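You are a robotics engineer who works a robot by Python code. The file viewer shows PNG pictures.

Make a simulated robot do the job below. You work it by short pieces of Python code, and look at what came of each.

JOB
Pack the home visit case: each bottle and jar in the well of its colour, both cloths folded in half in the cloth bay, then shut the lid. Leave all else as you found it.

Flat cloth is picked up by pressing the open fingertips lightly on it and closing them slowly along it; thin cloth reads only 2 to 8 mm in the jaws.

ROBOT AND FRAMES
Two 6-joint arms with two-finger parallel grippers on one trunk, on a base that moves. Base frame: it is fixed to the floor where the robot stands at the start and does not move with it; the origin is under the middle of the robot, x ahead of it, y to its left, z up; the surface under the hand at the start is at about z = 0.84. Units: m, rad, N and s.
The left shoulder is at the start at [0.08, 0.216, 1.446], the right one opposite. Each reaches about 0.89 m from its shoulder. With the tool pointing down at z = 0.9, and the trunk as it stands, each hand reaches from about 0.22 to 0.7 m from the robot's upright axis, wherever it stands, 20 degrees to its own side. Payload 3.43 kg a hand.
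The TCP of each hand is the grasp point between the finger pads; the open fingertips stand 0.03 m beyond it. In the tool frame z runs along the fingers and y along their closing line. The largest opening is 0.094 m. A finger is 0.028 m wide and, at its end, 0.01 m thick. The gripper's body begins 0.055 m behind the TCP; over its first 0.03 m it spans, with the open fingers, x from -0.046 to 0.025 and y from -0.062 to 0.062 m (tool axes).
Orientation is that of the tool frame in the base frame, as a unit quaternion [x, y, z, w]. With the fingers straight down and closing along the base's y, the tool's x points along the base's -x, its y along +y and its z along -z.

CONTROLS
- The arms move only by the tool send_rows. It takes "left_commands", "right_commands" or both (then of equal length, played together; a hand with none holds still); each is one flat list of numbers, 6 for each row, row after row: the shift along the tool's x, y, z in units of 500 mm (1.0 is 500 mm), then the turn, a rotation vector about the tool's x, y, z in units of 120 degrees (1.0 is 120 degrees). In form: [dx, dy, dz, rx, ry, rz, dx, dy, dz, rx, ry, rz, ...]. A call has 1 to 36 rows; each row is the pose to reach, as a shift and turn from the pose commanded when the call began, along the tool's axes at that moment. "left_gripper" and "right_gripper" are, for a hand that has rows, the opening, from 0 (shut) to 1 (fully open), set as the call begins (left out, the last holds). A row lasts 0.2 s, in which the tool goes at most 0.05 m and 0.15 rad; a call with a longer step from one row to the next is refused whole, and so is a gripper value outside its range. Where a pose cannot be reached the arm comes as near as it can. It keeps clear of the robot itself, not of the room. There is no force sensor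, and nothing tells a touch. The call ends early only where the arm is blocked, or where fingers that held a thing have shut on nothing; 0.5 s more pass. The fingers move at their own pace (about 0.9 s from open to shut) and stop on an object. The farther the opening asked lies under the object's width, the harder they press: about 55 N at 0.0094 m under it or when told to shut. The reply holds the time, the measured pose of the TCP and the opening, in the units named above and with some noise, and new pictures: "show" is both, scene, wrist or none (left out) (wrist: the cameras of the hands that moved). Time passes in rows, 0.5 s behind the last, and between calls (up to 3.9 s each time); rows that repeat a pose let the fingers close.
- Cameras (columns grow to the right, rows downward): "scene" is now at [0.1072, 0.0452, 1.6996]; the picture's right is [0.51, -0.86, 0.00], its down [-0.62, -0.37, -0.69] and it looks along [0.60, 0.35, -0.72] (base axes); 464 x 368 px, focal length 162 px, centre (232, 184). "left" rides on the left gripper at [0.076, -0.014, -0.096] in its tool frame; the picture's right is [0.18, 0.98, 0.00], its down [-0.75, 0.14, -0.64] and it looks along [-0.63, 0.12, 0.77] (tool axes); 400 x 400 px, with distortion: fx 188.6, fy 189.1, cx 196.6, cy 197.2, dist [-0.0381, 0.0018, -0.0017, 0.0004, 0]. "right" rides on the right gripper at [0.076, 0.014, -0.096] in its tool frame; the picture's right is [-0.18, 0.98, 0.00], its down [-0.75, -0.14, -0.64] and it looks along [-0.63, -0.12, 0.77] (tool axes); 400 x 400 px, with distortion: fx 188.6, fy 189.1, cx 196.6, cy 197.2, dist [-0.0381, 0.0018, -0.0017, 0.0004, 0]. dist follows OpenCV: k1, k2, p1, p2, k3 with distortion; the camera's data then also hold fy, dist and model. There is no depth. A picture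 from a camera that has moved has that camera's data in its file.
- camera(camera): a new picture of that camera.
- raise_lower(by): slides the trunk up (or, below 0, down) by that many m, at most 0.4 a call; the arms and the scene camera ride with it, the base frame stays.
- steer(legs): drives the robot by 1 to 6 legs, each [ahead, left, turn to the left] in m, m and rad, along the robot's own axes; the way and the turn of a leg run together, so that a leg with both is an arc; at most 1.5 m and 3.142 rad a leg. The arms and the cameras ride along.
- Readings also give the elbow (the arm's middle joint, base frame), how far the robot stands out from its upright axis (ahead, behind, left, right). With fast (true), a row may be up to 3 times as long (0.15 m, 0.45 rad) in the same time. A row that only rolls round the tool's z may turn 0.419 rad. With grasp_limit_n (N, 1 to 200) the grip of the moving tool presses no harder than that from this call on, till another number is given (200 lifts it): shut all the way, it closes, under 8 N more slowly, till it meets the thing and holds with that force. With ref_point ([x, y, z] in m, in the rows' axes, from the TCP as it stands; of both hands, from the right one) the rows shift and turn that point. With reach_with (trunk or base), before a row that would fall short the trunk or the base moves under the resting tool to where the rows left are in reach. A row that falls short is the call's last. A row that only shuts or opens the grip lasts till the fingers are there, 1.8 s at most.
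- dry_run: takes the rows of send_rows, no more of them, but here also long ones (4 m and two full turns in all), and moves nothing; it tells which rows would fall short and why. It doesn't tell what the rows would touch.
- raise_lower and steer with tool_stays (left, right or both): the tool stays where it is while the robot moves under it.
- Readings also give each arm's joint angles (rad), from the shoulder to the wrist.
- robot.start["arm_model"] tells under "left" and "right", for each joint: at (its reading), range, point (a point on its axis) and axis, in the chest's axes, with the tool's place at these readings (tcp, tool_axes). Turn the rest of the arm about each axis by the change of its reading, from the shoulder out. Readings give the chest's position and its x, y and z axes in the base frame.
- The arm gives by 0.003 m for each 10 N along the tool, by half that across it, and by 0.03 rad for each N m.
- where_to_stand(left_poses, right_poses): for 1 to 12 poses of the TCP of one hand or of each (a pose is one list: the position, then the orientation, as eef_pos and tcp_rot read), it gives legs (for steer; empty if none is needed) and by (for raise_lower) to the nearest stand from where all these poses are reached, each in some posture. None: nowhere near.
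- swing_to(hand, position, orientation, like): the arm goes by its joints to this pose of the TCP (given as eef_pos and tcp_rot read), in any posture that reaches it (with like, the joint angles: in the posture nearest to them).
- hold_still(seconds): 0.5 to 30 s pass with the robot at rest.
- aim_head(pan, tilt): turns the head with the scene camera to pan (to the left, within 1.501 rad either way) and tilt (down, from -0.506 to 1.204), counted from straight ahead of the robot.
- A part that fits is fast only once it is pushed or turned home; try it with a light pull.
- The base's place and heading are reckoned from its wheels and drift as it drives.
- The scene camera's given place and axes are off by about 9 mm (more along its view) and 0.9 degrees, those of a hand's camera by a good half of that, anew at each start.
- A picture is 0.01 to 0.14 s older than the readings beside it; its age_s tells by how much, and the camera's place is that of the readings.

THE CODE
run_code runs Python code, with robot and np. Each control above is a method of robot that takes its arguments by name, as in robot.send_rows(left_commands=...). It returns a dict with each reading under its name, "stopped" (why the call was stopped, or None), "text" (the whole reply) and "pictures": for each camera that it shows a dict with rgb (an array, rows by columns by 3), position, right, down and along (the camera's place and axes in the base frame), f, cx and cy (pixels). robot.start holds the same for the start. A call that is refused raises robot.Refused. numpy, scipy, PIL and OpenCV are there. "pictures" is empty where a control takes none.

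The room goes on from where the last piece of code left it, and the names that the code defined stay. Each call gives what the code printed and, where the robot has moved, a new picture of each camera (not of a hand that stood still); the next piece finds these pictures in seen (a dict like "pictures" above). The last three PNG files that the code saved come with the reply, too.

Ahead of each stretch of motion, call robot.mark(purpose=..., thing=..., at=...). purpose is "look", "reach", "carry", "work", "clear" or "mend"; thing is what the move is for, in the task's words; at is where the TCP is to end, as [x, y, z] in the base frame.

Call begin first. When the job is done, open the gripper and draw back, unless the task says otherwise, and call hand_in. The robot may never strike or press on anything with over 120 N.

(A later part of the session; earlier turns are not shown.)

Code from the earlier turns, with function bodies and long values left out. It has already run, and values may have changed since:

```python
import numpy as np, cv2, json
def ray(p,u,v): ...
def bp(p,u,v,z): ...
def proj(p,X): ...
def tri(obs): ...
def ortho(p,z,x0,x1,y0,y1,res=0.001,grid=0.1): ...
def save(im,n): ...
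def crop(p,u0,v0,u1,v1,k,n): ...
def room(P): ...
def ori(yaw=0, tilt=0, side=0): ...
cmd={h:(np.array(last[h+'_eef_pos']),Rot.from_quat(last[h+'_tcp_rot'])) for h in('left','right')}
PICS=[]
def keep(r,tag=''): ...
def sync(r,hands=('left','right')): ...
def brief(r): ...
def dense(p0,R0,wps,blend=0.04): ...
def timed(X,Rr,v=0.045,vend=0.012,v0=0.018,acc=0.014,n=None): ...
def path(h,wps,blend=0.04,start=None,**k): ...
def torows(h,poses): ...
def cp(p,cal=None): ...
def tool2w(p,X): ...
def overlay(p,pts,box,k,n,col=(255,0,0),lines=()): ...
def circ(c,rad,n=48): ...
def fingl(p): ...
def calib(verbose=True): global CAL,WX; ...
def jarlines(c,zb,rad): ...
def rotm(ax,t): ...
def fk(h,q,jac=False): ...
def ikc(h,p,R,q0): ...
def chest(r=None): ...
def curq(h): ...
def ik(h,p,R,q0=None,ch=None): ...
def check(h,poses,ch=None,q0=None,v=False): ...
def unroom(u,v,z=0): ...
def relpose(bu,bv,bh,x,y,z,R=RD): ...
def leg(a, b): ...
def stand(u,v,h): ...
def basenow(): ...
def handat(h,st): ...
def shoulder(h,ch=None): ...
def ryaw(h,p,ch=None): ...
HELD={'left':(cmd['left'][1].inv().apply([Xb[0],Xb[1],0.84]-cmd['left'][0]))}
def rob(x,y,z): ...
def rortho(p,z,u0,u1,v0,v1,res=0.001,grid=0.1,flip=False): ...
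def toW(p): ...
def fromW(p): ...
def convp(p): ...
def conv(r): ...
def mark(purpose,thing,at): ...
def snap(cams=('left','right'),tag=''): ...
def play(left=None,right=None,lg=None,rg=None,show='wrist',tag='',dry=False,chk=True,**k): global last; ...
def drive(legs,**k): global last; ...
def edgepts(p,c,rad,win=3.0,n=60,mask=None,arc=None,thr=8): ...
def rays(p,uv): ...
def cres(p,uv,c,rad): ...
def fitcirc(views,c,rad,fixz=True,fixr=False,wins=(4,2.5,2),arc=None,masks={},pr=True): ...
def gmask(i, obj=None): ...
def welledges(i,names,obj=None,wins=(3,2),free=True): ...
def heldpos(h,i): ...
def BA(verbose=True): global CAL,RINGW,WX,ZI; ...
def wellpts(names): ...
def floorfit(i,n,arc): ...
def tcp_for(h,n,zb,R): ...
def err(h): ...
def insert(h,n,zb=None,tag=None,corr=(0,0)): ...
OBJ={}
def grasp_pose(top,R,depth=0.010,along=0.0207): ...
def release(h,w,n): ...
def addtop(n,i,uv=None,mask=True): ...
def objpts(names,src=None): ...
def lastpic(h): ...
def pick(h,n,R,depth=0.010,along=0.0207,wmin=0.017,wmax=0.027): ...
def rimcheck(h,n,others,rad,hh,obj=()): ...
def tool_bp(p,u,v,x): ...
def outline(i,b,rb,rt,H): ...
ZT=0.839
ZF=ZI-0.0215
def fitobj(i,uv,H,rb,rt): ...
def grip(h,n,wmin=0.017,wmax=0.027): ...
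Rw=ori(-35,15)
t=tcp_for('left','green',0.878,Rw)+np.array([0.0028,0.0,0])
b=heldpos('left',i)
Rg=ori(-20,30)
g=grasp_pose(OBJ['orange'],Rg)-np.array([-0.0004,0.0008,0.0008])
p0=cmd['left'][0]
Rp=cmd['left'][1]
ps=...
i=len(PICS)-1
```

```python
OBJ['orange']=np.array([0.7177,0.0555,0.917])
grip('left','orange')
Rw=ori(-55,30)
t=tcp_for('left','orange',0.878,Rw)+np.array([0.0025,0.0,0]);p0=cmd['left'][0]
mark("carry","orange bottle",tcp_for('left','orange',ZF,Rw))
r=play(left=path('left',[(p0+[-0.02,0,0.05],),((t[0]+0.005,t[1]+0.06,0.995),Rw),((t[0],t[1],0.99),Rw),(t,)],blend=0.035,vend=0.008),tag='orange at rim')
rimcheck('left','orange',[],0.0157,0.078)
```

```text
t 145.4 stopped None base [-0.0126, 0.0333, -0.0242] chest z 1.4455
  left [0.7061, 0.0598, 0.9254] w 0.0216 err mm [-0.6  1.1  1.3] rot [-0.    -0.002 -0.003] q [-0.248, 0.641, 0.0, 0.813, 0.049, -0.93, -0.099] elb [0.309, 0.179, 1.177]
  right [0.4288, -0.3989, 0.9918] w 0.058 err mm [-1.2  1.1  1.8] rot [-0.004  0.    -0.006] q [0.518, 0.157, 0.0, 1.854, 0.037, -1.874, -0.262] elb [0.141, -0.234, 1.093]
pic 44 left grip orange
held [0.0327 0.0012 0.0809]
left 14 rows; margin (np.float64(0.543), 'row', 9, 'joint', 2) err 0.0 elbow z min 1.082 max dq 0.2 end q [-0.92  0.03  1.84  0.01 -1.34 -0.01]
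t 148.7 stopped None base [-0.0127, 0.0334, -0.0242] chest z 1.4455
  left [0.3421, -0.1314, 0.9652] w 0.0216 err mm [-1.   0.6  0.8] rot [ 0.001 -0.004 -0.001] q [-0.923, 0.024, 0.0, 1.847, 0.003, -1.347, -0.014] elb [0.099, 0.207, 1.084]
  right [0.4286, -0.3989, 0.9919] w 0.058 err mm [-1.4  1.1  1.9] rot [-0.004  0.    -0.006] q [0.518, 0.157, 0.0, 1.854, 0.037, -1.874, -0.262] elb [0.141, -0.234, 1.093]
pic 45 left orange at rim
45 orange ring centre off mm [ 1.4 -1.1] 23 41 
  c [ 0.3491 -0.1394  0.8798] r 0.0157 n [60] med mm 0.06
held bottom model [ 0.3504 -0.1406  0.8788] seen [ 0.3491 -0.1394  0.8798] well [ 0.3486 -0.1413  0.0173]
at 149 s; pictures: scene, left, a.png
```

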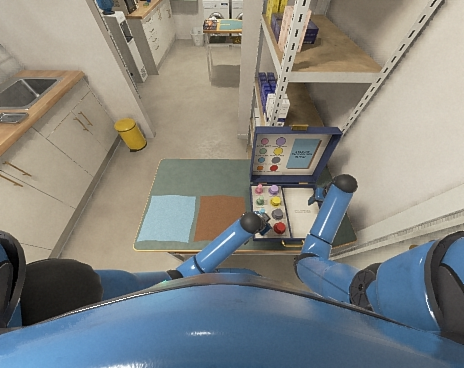

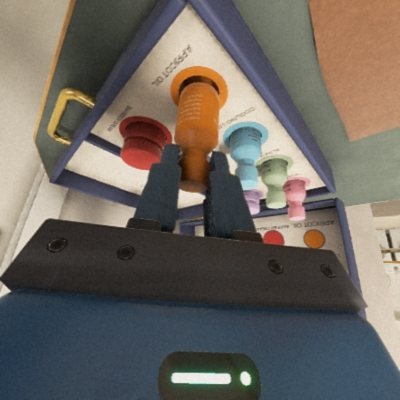

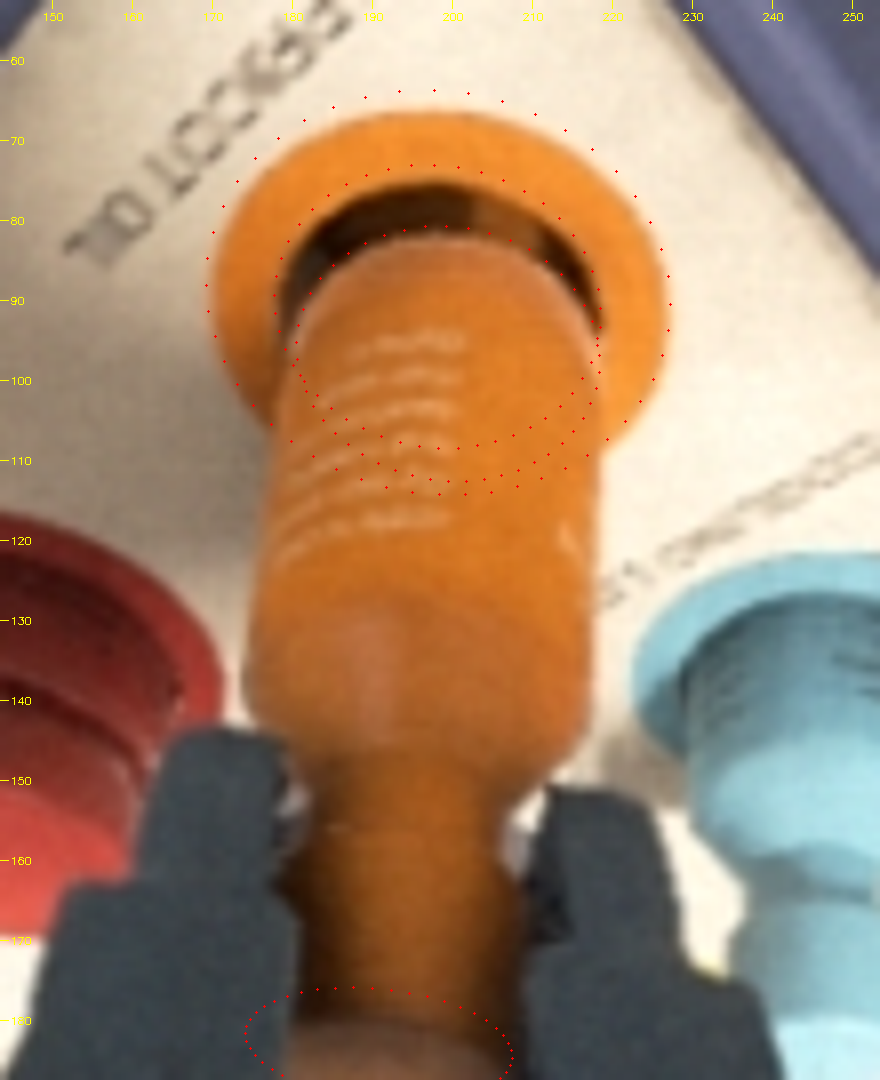

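```python
r=insert('left','orange',corr=(0.0013,-0.0008))
i=lastpic('left');b=heldpos('left',i);print(b)
overlay(cp(i),np.r_[wellpts(['orange']),circ(b+[0,0,0.078],0.0113)],(137,65,257,210),7,'b.png')
# the bay
print('bay floor corner R',tri([(cp(16),39.5,198.5),(cp(17),32,186),(cp(32),193.5,205.5)]))
print('case rim corner R',tri([(cp(16),28,213),(cp(17),17,205.5),(cp(32),193.7,222.5)]))
print('bay floor corner L',bp(cp(32),302,173,0.848),'divider top',bp(cp(32),311,185,0.88))
save(ortho(cp(32),0.848,0.25,0.68,-0.65,-0.15,0.0005,0.05),'a.png')
save(ortho(cp(45),0.881,0.2,0.68,-0.55,0.0,0.0005,0.05),'c.png')
```

```text
insert [ 0.0008 -0.0027 -0.0286]
left 3 rows; margin (np.float64(0.691), 'row', 0, 'joint', 4) err 0.0 elbow z min 1.084 max dq 0.04 end q [-0.92  0.02  1.75  0.01 -1.25 -0.01]
t 149.8 stopped None base [-0.0126, 0.0333, -0.0242] chest z 1.4455
  left [0.3434, -0.1341, 0.9363] w 0.0216 err mm [-0.5  0.6  0.5] rot [ 0.003 -0.004 -0.   ] q [-0.925, 0.021, 0.0, 1.759, 0.002, -1.257, -0.012] elb [0.099, 0.208, 1.084]
  right [0.4286, -0.3989, 0.9919] w 0.058 err mm [-1.4  1.1  1.9] rot [-0.004  0.    -0.006] q [0.518, 0.157, 0.0, 1.854, 0.037, -1.874, -0.262] elb [0.141, -0.234, 1.093]
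pic 46 left orange in well
[ 0.3503216  -0.14183085  0.84987532]
bay floor corner R (array([ 0.59285388, -0.47805366,  0.85007109]), [array([ 0. , -0.7]), array([0.1, 0.5]), array([0. , 0.3])])
case rim corner R (array([ 0.59836857, -0.4807326 ,  0.88406816]), [array([0.2, 0. ]), array([-0.1, -0.2]), array([-0. ,  0.2])])
bay floor corner L [ 0.60031713 -0.28599816  0.848     ] divider top [ 0.59665035 -0.28500827  0.88      ]
at 150 s; pictures: scene, left, b.png, a.png, c.png
```

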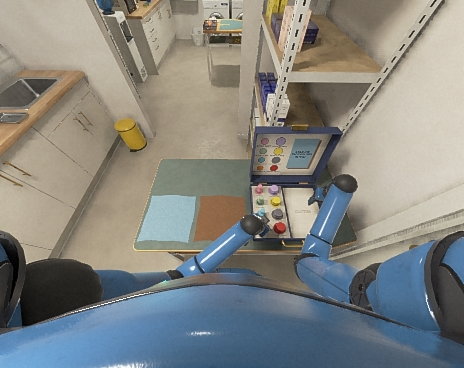

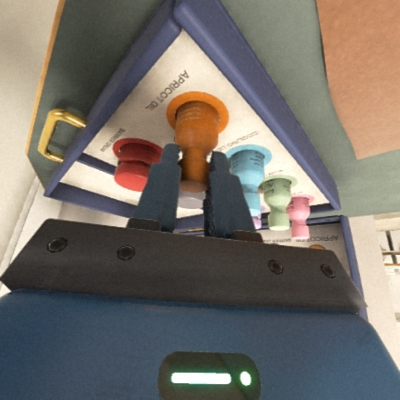

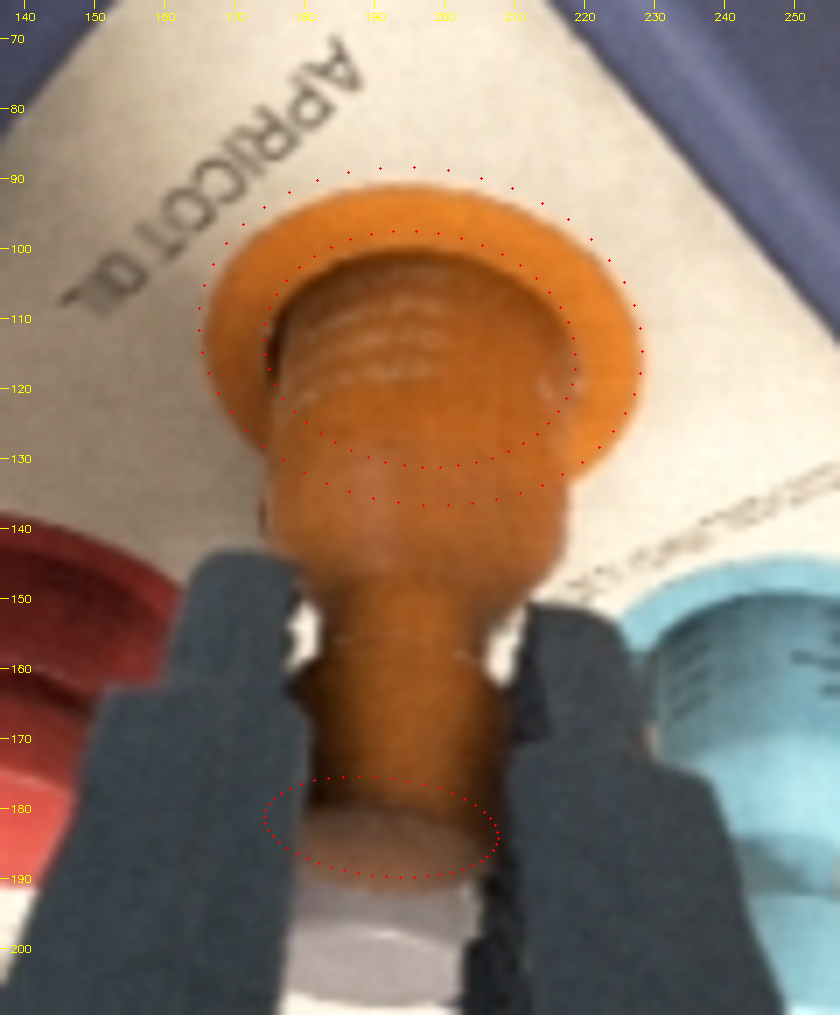

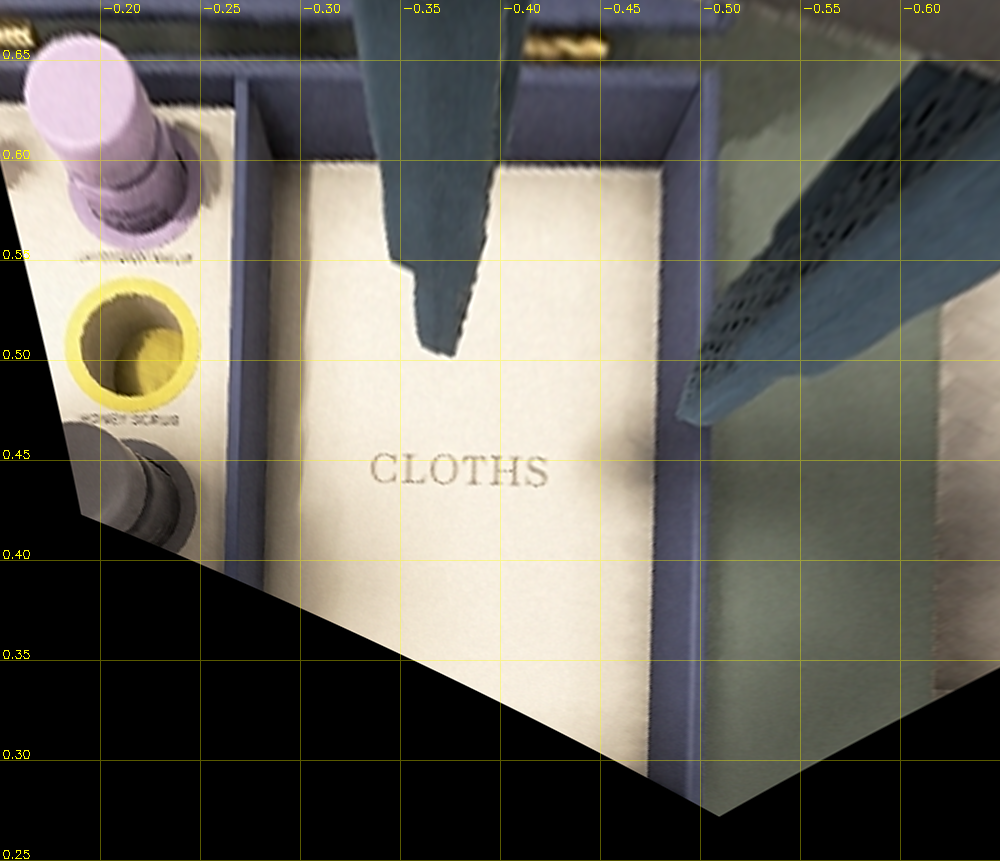

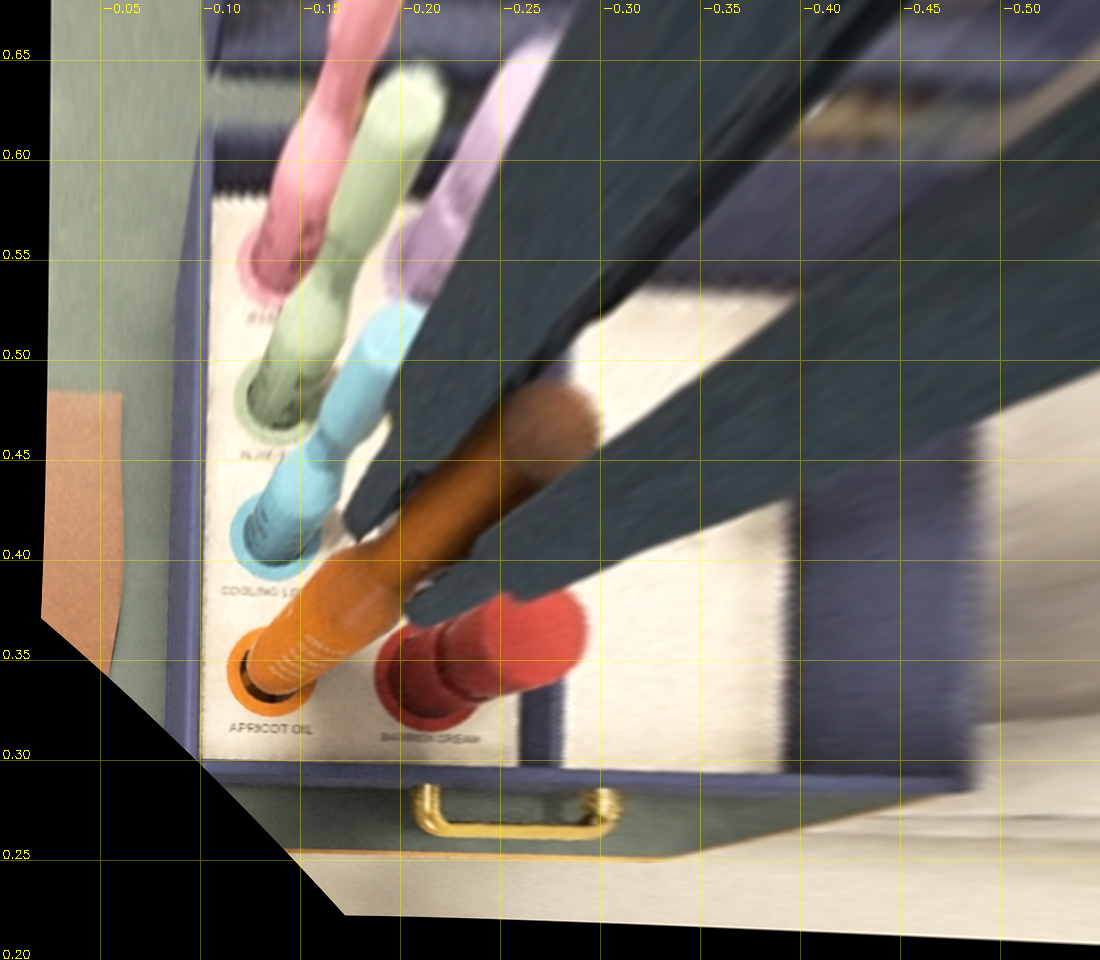

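```python
snap(('scene',),'after wells');SC=PICS[-1]
save(ortho(SC,0.84,0.2,0.7,-0.7,0.6,0.001,0.05),'a.png')
def mosaic(ids,z,x0,x1,y0,y1,res,grid=0.05):
    out=None
    for i in ids:
        p=dict(cp(i));mk=gmask(i);m=np.array([[0 if mk((u,v)) else 255 for u in range(0,400,2)] for v in range(0,400,2)],np.uint8)
        im=ortho(p,z,x0,x1,y0,y1,res,grid);p['rgb']=np.repeat(np.kron(m,np.ones((2,2),np.uint8))[...,None],3,2)
        m=ortho(p,z,x0,x1,y0,y1,res,0)[...,0]>250
        if out is None:out=im
        else:out[m]=im[m]
    return out
save(mosaic([13,15,16,46,24,35,39],0.8405,0.25,0.62,-0.12,0.54,0.0005),'b.png')
for n,u,v,z in[('door handle',421,249,1.0),('wall at table',357,240,0.84)]:print(n,bp(SC,u,v,z))
print(tri([(PICS[14],421,249),(PICS[11],462,222)]))
crop(SC,330,180,464,300,8,'c.png')
```

```text
pic 47 scene after wells
door handle [ 0.20714281 -0.72634342  1.        ]
wall at table [ 0.28352355 -0.60766359  0.84      ]
(array([ 0.2958166 , -1.20320649,  0.55518784]), [array([-3.5, -2.3]), array([3.6, 1.8])])
at 150 s; pictures: a.png, b.png, c.png
```

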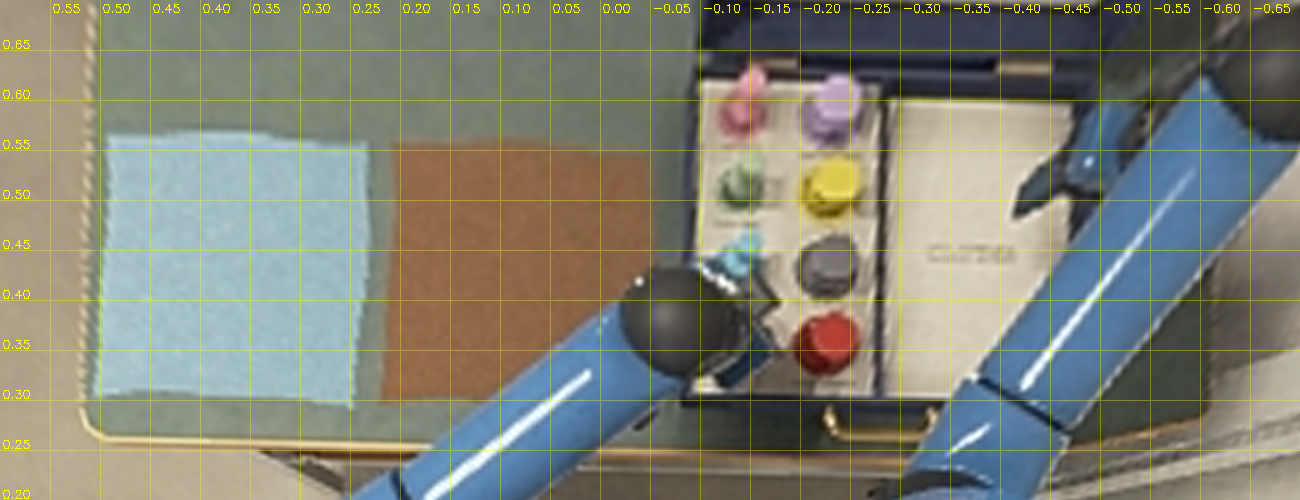

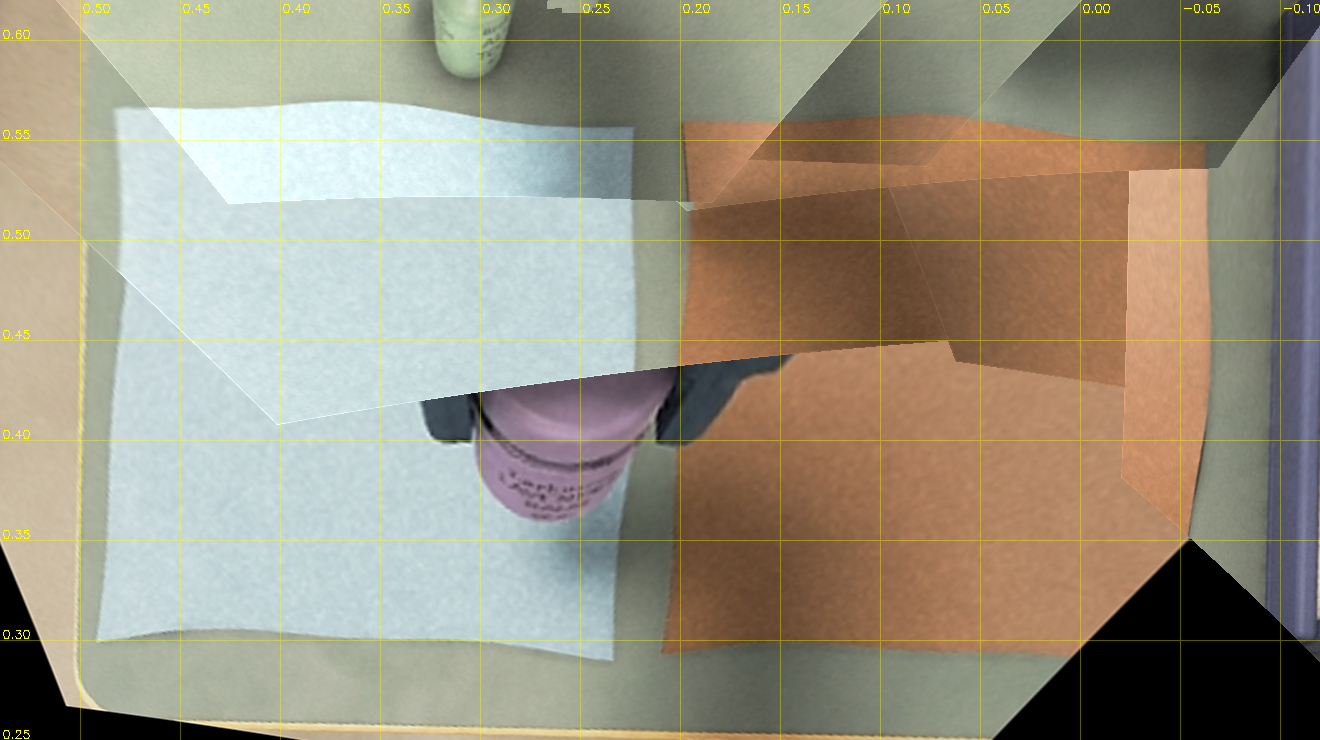

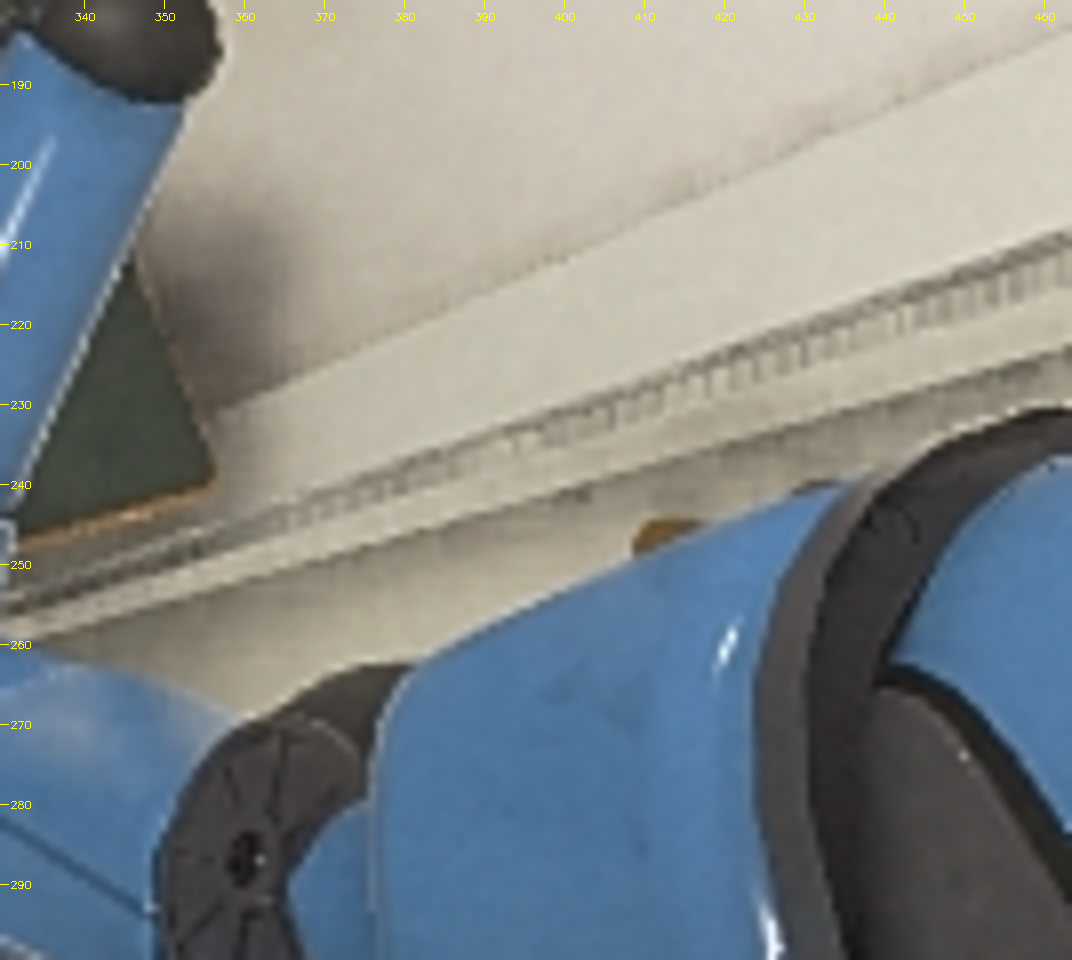

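```python
def segd(a,b,c,d):
    t=np.linspace(0,1,25)[:,None];A=a+t*(b-a);B=c+t*(d-c);return np.linalg.norm(A[:,None]-B[None],axis=2).min()
def caps(h,p,R,q0,ch):
    q,e,mar,pts=ik(h,p,R,q0,ch);cam=p+R.apply([0.085,0,-0.103])
    return q,e,mar,[(pts[1],pts[2],0.062),(pts[2],pts[3],0.055),(pts[3],pts[4],0.045),(pts[4],p-R.apply([0,0,0.085]),0.052),(p-R.apply([0,0,0.06]),p+R.apply([0,0,0.02]),0.03),(cam,cam,0.028)]
def both(pl,pr,ch=None,v=False):
    ch=ch or chest();N=max(len(pl),len(pr));pl=pl+[pl[-1]]*(N-len(pl));pr=pr+[pr[-1]]*(N-len(pr))
    ql=np.array([-.3,.2,1.6,0,-1.5,0]);qr=ql*[0,1,1,1,1,1];out=[]
    for k,(a,b) in enumerate(zip(pl,pr)):
        ql,el,ml,cl=caps('left',*a,ql,ch);qr,er,mr,cr=caps('right',*b,qr,ch)
        d=min((segd(x[0],x[1],y[0],y[1])-x[2]-y[2],i,j) for i,x in enumerate(cl) for j,y in enumerate(cr))
        out.append((d[0],min(ml.min(),mr.min()),max(el,er)))
        if v:print(k,'gap %.3f'%d[0],d[1:],'L',ql.round(2),round(el,4),'R',qr.round(2),round(er,4))
    out=np.array(out);print('rows',N,'min gap %.3f at %d, margin %.3f at %d, err %.4f'%(out[:,0].min(),out[:,0].argmin(),out[:,1].min(),out[:,1].argmin(),out[:,2].max()))
    return out
def pair(c,phi,sep,tl=0,tr=0,sl=0,sr=0):
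    d=np.array([np.cos(np.radians(phi)),np.sin(np.radians(phi)),0]);Rl=ori(phi,tl,-sl);Rr=ori(phi,tr,-sr);c=np.array(c,float)
    return (c+d*sep/2-Rl.apply([0,0,.03]),Rl),(c-d*sep/2-Rr.apply([0,0,.03]),Rr)
c0,A0=chest()
for yb,dz in[(-0.22,0.06),(-0.25,0.06)]:
  for tl,tr,sl,sr in[(10,10,25,25),(15,15,25,25),(10,15,25,15)]:
    ch=(np.array([c0[0]-0.024*(c0[1]-yb),yb,c0[2]+dz]),A0);print(yb,tl,tr,sl,sr)
    P=[pair([0.448,y,z],-1.3,0.204,tl,tr,sl,sr) for y,z in[(-0.46,1.045),(-0.46,0.974),(-0.425,0.934),(-0.385,0.90),(-0.335,0.871)]]
    both([p[0] for p in P],[p[1] for p in P],ch,True)
```

```text
-0.22 10 10 25 25
0 gap 0.028 (2, 3) L [-0.65  0.67  1.05  0.25 -1.33  0.6 ] 0.0 R [-0.33 -0.19  2.23 -0.51 -1.98  0.14] 0.0
1 gap 0.027 (2, 3) L [-0.65  0.69  0.78  0.28 -1.09  0.53] 0.0 R [-0.33 -0.24  2.05 -0.48 -1.77  0.26] 0.0
2 gap 0.022 (2, 3) L [-0.6   0.64  0.75  0.31 -1.02  0.45] 0.0 R [-0.45 -0.21  1.9  -0.47 -1.72  0.42] 0.0
3 gap 0.015 (1, 3) L [-0.53  0.58  0.74  0.35 -0.98  0.35] 0.0 R [-0.57 -0.15  1.74 -0.46 -1.68  0.58] 0.0
4 gap 0.005 (1, 3) L [-0.45  0.52  0.75  0.39 -0.96  0.24] 0.0 R [-0.7  -0.06  1.56 -0.44 -1.65  0.74] 0.0
rows 5 min gap 0.005 at 4, margin 0.030 at 0, err 0.0000
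-0.22 15 15 25 25
0 gap 0.032 (2, 3) L [-0.66  0.62  1.13  0.2  -1.28  0.6 ] 0.0 R [-0.35 -0.24  2.27 -0.53 -1.89  0.2 ] 0.0
1 gap 0.030 (2, 3) L [-0.66  0.63  0.88  0.22 -1.05  0.55] 0.0 R [-0.35 -0.29  2.07 -0.5  -1.69  0.32] 0.0
2 gap 0.023 (2, 3) L [-0.61  0.57  0.86  0.25 -0.98  0.46] 0.0 R [-0.48 -0.25  1.92 -0.51 -1.64  0.49] 0.0
3 gap 0.016 (1, 3) L [-0.55  0.52  0.84  0.3  -0.93  0.37] 0.0 R [-0.6  -0.19  1.76 -0.5  -1.62  0.65] 0.0
4 gap 0.004 (1, 3) L [-0.47  0.45  0.85  0.35 -0.91  0.25] 0.0 R [-0.74 -0.1   1.58 -0.49 -1.6   0.81] 0.0
rows 5 min gap 0.004 at 4, margin 0.116 at 0, err 0.0000
-0.22 10 15 25 15
0 gap 0.051 (5, 3) L [-0.65  0.67  1.05  0.25 -1.33  0.6 ] 0.0 R [-0.2  -0.27  2.33 -0.32 -1.85  0.11] 0.0
1 gap 0.051 (5, 3) L [-0.65  0.69  0.78  0.28 -1.09  0.53] 0.0 R [-0.2  -0.32  2.14 -0.31 -1.62  0.19] 0.0
2 gap 0.051 (5, 3) L [-0.6   0.64  0.75  0.31 -1.02  0.45] 0.0 R [-0.34 -0.31  2.01 -0.33 -1.54  0.36] 0.0
3 gap 0.051 (5, 3) L [-0.53  0.58  0.74  0.35 -0.98  0.35] 0.0 R [-0.49 -0.26  1.86 -0.35 -1.5   0.53] 0.0
4 gap 0.038 (1, 3) L [-0.45  0.52  0.75  0.39 -0.96  0.24] 0.0 R [-0.65 -0.18  1.7  -0.37 -1.48  0.71] 0.0
rows 5 min gap 0.038 at 4, margin 0.161 at 0, err 0.0000
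-0.25 10 10 25 25
0 gap 0.024 (2, 3) L [-0.6   0.61  1.16  0.27 -1.38  0.57] 0.0 R [-0.43 -0.16  2.2  -0.52 -2.02  0.23] 0.0
1 gap 0.019 (1, 3) L [-0.6   0.61  0.93  0.29 -1.16  0.5 ] 0.0 R [-0.43 -0.21  2.02 -0.48 -1.82  0.35] 0.0
2 gap 0.010 (1, 3) L [-0.55  0.56  0.89  0.32 -1.09  0.42] 0.0 R [-0.54 -0.17  1.86 -0.47 -1.76  0.5 ] 0.0
3 gap 0.002 (1, 3) L [-0.48  0.52  0.86  0.36 -1.04  0.32] 0.0 R [-0.65 -0.11  1.69 -0.45 -1.72  0.65] 0.0
4 gap -0.008 (1, 3) L [-0.4   0.46  0.85  0.4  -1.02  0.2 ] 0.0 R [-0.77 -0.01  1.5  -0.43 -1.68  0.8 ] 0.0
rows 5 min gap -0.008 at 4, margin -0.017 at 0, err 0.0000
-0.25 15 15 25 25
0 gap 0.027 (2, 3) L [-0.62  0.56  1.24  0.21 -1.33  0.56] 0.0 R [-0.46 -0.21  2.24 -0.55 -1.95  0.29] 0.0
1 gap 0.022 (2, 3) L [-0.62  0.56  1.01  0.23 -1.12  0.51] 0.0 R [-0.46 -0.25  2.05 -0.51 -1.74  0.41] 0.0
2 gap 0.013 (1, 3) L [-0.57  0.5   0.97  0.27 -1.04  0.43] 0.0 R [-0.57 -0.21  1.89 -0.51 -1.69  0.57] 0.0
3 gap 0.003 (1, 3) L [-0.5   0.45  0.95  0.31 -0.99  0.33] 0.0 R [-0.69 -0.15  1.72 -0.5  -1.66  0.72] 0.0
4 gap -0.008 (1, 3) L [-0.41  0.4   0.94  0.37 -0.96  0.2 ] 0.0 R [-0.8  -0.04  1.52 -0.48 -1.63  0.87] 0.0
rows 5 min gap -0.008 at 4, margin 0.062 at 0, err 0.0000
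-0.25 10 15 25 15
0 gap 0.051 (5, 3) L [-0.6   0.61  1.16  0.27 -1.38  0.57] 0.0 R [-0.32 -0.25  2.31 -0.35 -1.89  0.22] 0.0
1 gap 0.051 (5, 3) L [-0.6   0.61  0.93  0.29 -1.16  0.5 ] 0.0 R [-0.32 -0.3   2.13 -0.33 -1.66  0.3 ] 0.0
2 gap 0.051 (1, 3) L [-0.55  0.56  0.89  0.32 -1.09  0.42] 0.0 R [-0.45 -0.27  1.98 -0.35 -1.59  0.46] 0.0
3 gap 0.039 (1, 3) L [-0.48  0.52  0.86  0.36 -1.04  0.32] 0.0 R [-0.59 -0.22  1.83 -0.36 -1.54  0.62] 0.0
4 gap 0.025 (1, 3) L [-0.4   0.46  0.85  0.4  -1.02  0.2 ] 0.0 R [-0.73 -0.13  1.65 -0.37 -1.51  0.78] 0.0
rows 5 min gap 0.025 at 4, margin 0.122 at 0, err 0.0000
at 150 s; pictures: none, as the robot has not moved
```

```python
PH=88.1;Rc=ori(PH)
BL=np.array([0.4256,0.172,0]);BR=np.array([0.419,-0.032,0])
p0,Rp=cmd['left']
wl=[(p0+[-0.01,0.015,0.045],Rp),(BL+[0,-0.04,0.95],ori(55,5)),(BL+[0,0,0.895],Rc)]
wr=[((0.42,-0.27,0.995),ori(15,10)),((0.415,-0.08,0.985),ori(65,3,-12)),(BR+[0,0,0.95],ori(84,0,-3)),(BR+[0,0,0.895],Rc)]
pl=path('left',wl,blend=0.04);pr=path('right',wr,blend=0.03);print(len(pl),len(pr))
pr=[cmd['right']]*max(0,len(pl)-len(pr))+pr
both(pl,pr);check('left',pl);check('right',pr)
play(left=pl,right=pr,dry=True)
print([np.round(p,3).tolist() for p,R in pr])
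```

```text
23 18
rows 23 min gap 0.032 at 19, margin 0.110 at 9, err 0.0000
left 23 rows; margin (np.float64(0.139), 'row', 16, 'joint', 4) err 0.0 elbow z min 1.082 max dq 0.11 end q [-0.18  0.01  1.73  0.   -1.74  1.74]
right 23 rows; margin (np.float64(0.11), 'row', 9, 'joint', 4) err 0.0 elbow z min 1.082 max dq 0.1 end q [-0.43  0.09  1.63  0.   -1.72 -1.13]
left 23 rows; margin (np.float64(0.139), 'row', 16, 'joint', 4) err 0.0 elbow z min 1.082 max dq 0.11 end q [-0.18  0.01  1.73  0.   -1.74  1.74]
right 23 rows; margin (np.float64(0.11), 'row', 9, 'joint', 4) err 0.0 elbow z min 1.082 max dq 0.1 end q [-0.43  0.09  1.63  0.   -1.72 -1.13]
23 rows every row is in reach
[[0.43, -0.4, 0.99], [0.43, -0.4, 0.99], [0.43, -0.4, 0.99], [0.43, -0.4, 0.99], [0.43, -0.4, 0.99], [0.429, -0.388, 0.99], [0.427, -0.366, 0.991], [0.425, -0.336, 0.992], [0.423, -0.304, 0.994], [0.42, -0.273, 0.995], [0.419, -0.244, 0.994], [0.419, -0.216, 0.992], [0.418, -0.189, 0.991], [0.417, -0.161, 0.989], [0.416, -0.133, 0.988], [0.416, -0.106, 0.986], [0.415, -0.08, 0.983], [0.416, -0.062, 0.972], [0.418, -0.047, 0.961], [0.419, -0.036, 0.948], [0.419, -0.032, 0.924], [0.419, -0.032, 0.906], [0.419, -0.032, 0.895]]
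at 150 s; pictures: scene
```

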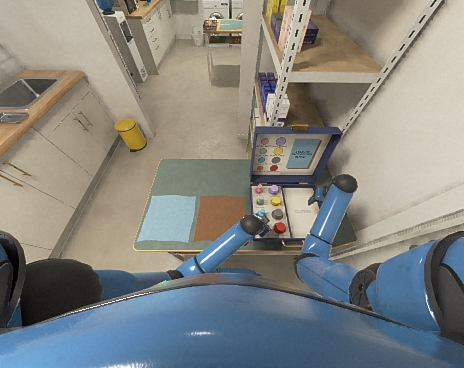

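```python
r=release('left',0.05,'orange')
mark("reach","brown cloth",BL+[0,0,0.868])
r=play(left=pl,right=pr,rg=0.05,tag='over brown')
crop(PICS[lastpic('right')],0,0,400,400,3,'a.png')
save(mosaic([lastpic('right'),lastpic('left')],0.8405,0.25,0.62,-0.16,0.3,0.0005),'b.png')
```

```text
t 150.5 stopped None base [-0.0126, 0.0333, -0.0242] chest z 1.4455
  left [0.3436, -0.1341, 0.936] w 0.0496 err mm [-0.3  0.6  0.2] rot [ 0.003 -0.004 -0.   ] q [-0.923, 0.021, 0.0, 1.758, 0.003, -1.255, -0.014] elb [0.099, 0.208, 1.084]
  right [0.4287, -0.399, 0.9918] w 0.058 err mm [-1.3  1.   1.8] rot [-0.004  0.    -0.006] q [0.518, 0.157, 0.0, 1.854, 0.037, -1.874, -0.262] elb [0.141, -0.234, 1.093]
left 23 rows; margin (np.float64(0.139), 'row', 16, 'joint', 4) err 0.0 elbow z min 1.082 max dq 0.11 end q [-0.18  0.01  1.73  0.   -1.74  1.74]
right 23 rows; margin (np.float64(0.11), 'row', 9, 'joint', 4) err 0.0 elbow z min 1.082 max dq 0.1 end q [-0.43  0.09  1.63 -0.   -1.72 -1.13]
t 155.6 stopped None base [-0.0126, 0.0333, -0.0242] chest z 1.4455
  left [0.4245, 0.1728, 0.8954] w 0.0496 err mm [-1.1  0.8  0.4] rot [-0.001 -0.006  0.001] q [-0.178, 0.005, 0.0, 1.737, -0.002, -1.735, 1.74] elb [0.11, 0.237, 1.083]
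  right [0.4182, -0.0311, 0.8957] w 0.0488 err mm [-0.8  0.9  0.7] rot [-0.002 -0.001 -0.002] q [-0.436, 0.089, 0.0, 1.639, -0.002, -1.726, -1.124] elb [0.125, -0.158, 1.088]
pic 48 right over brown
pic 49 left over brown
at 156 s; pictures: scene, right, left, a.png, b.png
```

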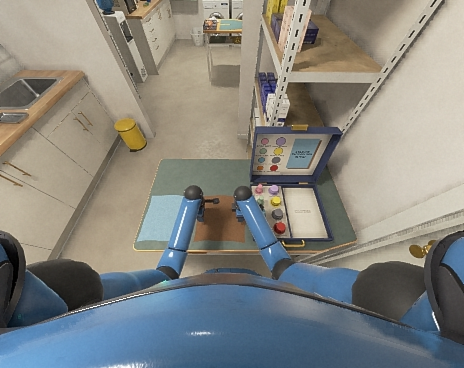

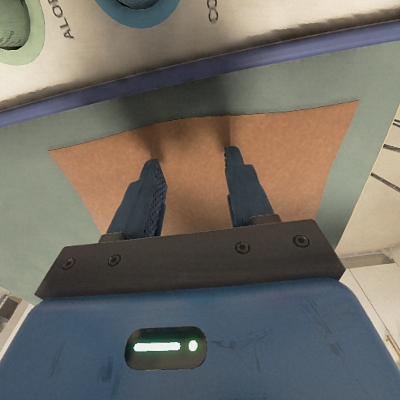

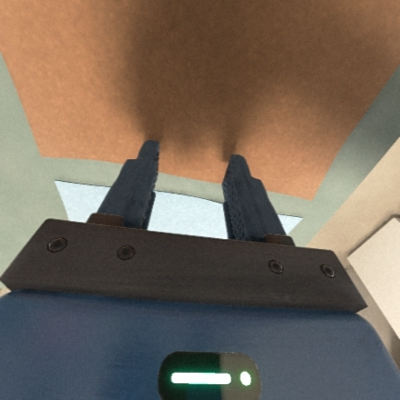

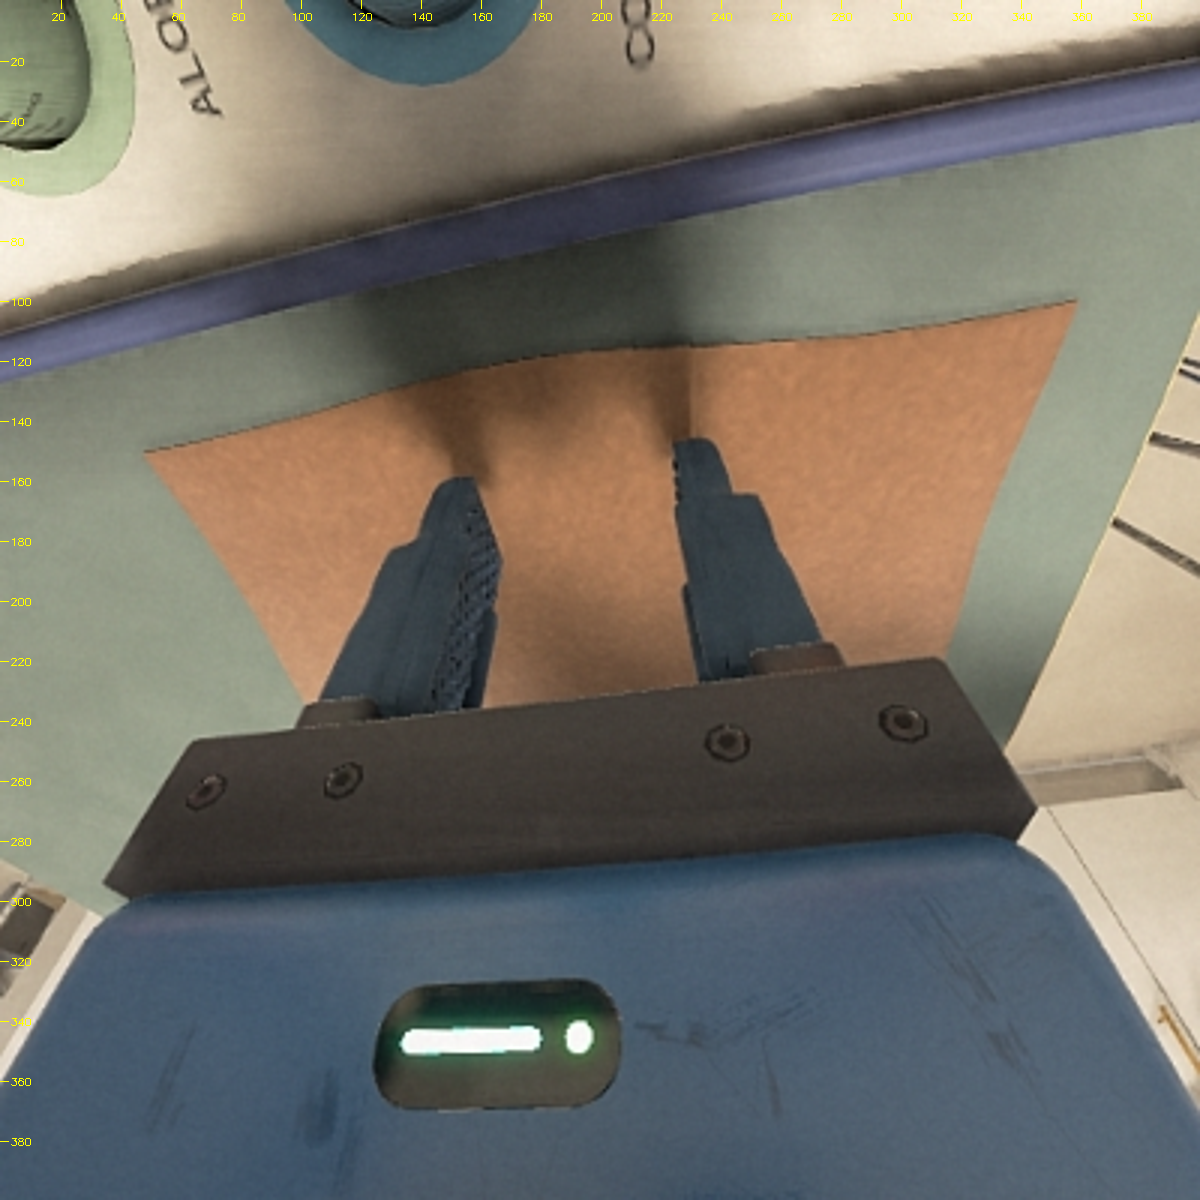

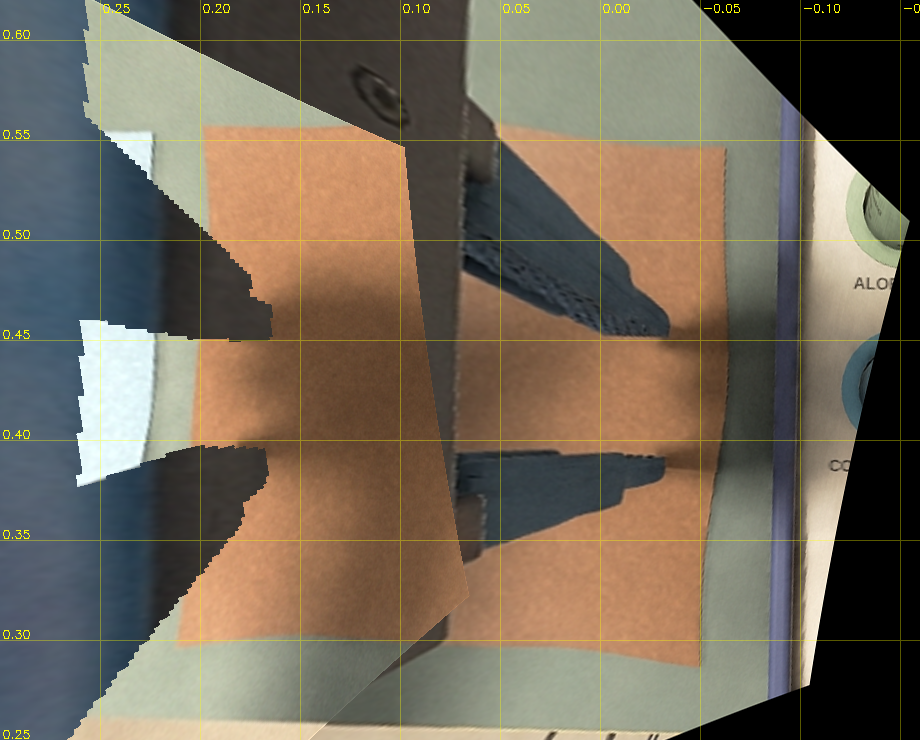

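```python
BL=np.array([0.4282,0.1715,0]);BR=np.array([0.4188,-0.033,0])
pl=path('left',[(BL+[0,0,0.868],Rc)],v=0.012,vend=0.004,n=4);pr=path('right',[(BR+[0,0,0.868],Rc)],v=0.012,vend=0.004,n=4)
r=play(left=pl,right=pr,tag='press brown')
crop(PICS[lastpic('right')],100,90,300,250,5,'a.png');crop(PICS[lastpic('left')],100,90,300,250,5,'b.png')
```

```text
left 4 rows; margin (np.float64(0.295), 'row', 0, 'joint', 4) err 0.0 elbow z min 1.084 max dq 0.04 end q [-0.18  0.02  1.63 -0.   -1.65  1.74]
right 4 rows; margin (np.float64(0.308), 'row', 0, 'joint', 4) err 0.0 elbow z min 1.088 max dq 0.03 end q [-0.43  0.09  1.55  0.   -1.64 -1.13]
t 156.6 stopped None base [-0.0126, 0.0333, -0.0242] chest z 1.4458
  left [0.4268, 0.172, 0.8719] w 0.0496 err mm [-1.4  0.5  3.9] rot [ 0.002 -0.006 -0.002] q [-0.178, 0.016, 0.0, 1.648, -0.002, -1.66, 1.738] elb [0.114, 0.236, 1.084]
  right [0.4179, -0.0317, 0.8717] w 0.0488 err mm [-0.9  1.3  3.7] rot [-0.002 -0.004 -0.002] q [-0.435, 0.089, 0.0, 1.56, -0.002, -1.648, -1.126] elb [0.126, -0.158, 1.088]
pic 50 right press brown
pic 51 left press brown
at 157 s; pictures: scene, right, left, a.png, b.png
```

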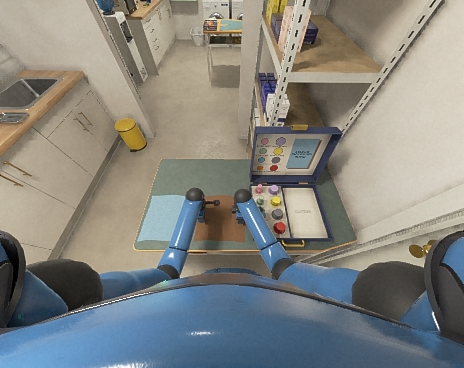

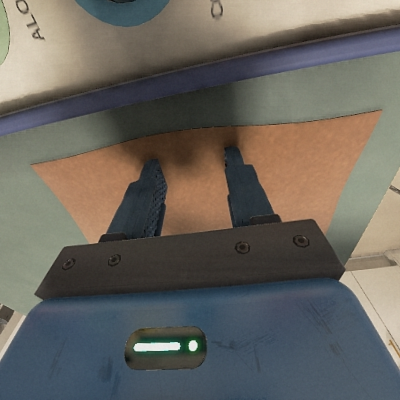

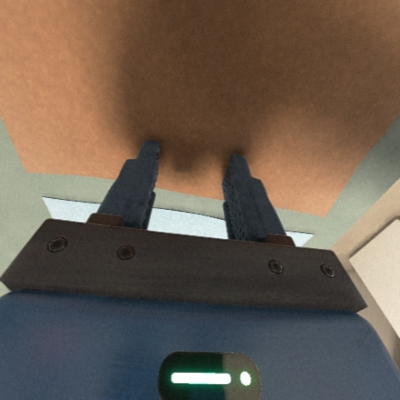

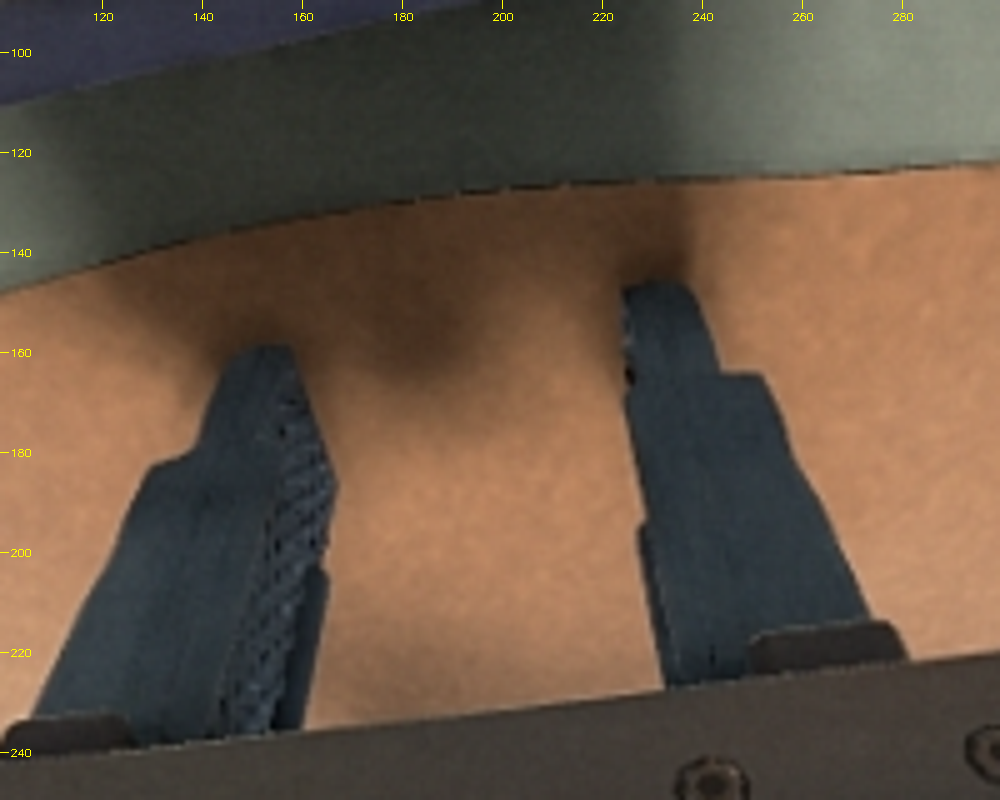

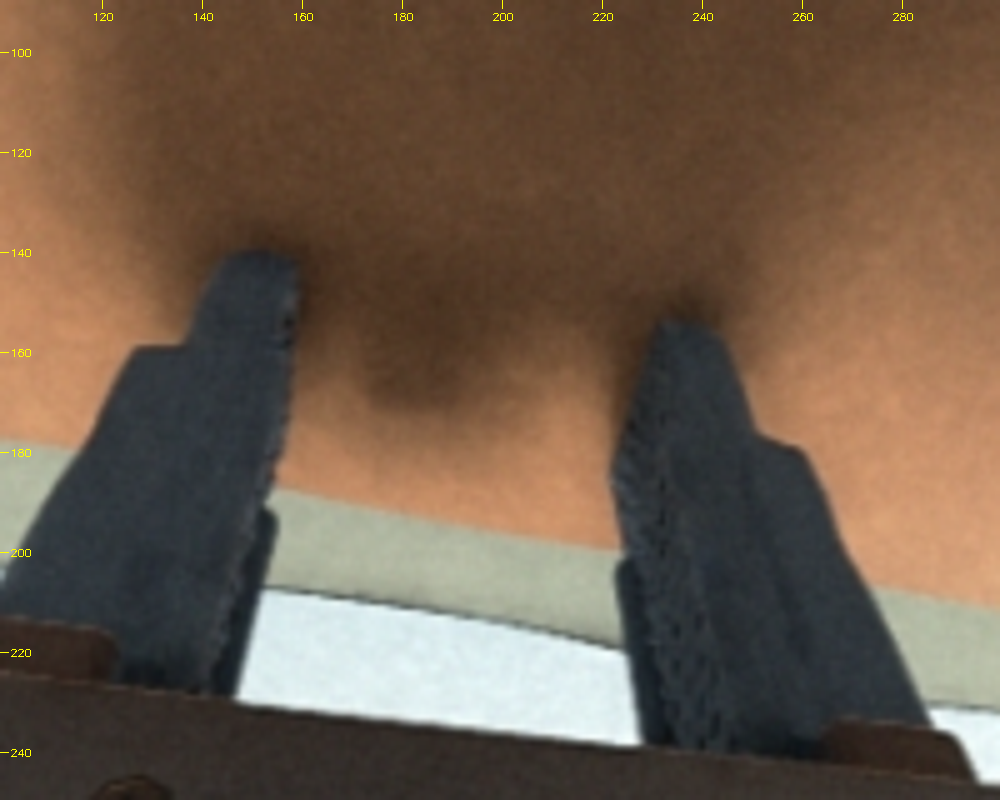

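```python
mark("work","brown cloth",BL+[0,0,0.872])
r=play(left=[cmd['left']],right=[cmd['right']],lg=0,rg=0,grasp_limit_n=7.5,tag='pinch brown')
crop(PICS[lastpic('right')],0,60,400,260,3,'a.png');crop(PICS[lastpic('left')],0,60,400,260,3,'b.png')
```

```text
t 161.2 stopped None base [-0.0126, 0.0333, -0.0242] chest z 1.4454
  left [0.4275, 0.1717, 0.8718] w 0.0022 err mm [-0.7  0.2  3.8] rot [-0.    -0.003  0.002] q [-0.178, 0.017, 0.0, 1.648, 0.0, -1.662, 1.742] elb [0.114, 0.236, 1.084]
  right [0.4179, -0.0317, 0.8716] w 0.0028 err mm [-0.9  1.3  3.6] rot [ 0.001 -0.007 -0.002] q [-0.435, 0.086, 0.0, 1.566, -0.002, -1.646, -1.127] elb [0.124, -0.159, 1.088]
pic 52 right pinch brown
pic 53 left pinch brown
at 161 s; pictures: scene, right, left, a.png, b.png
```

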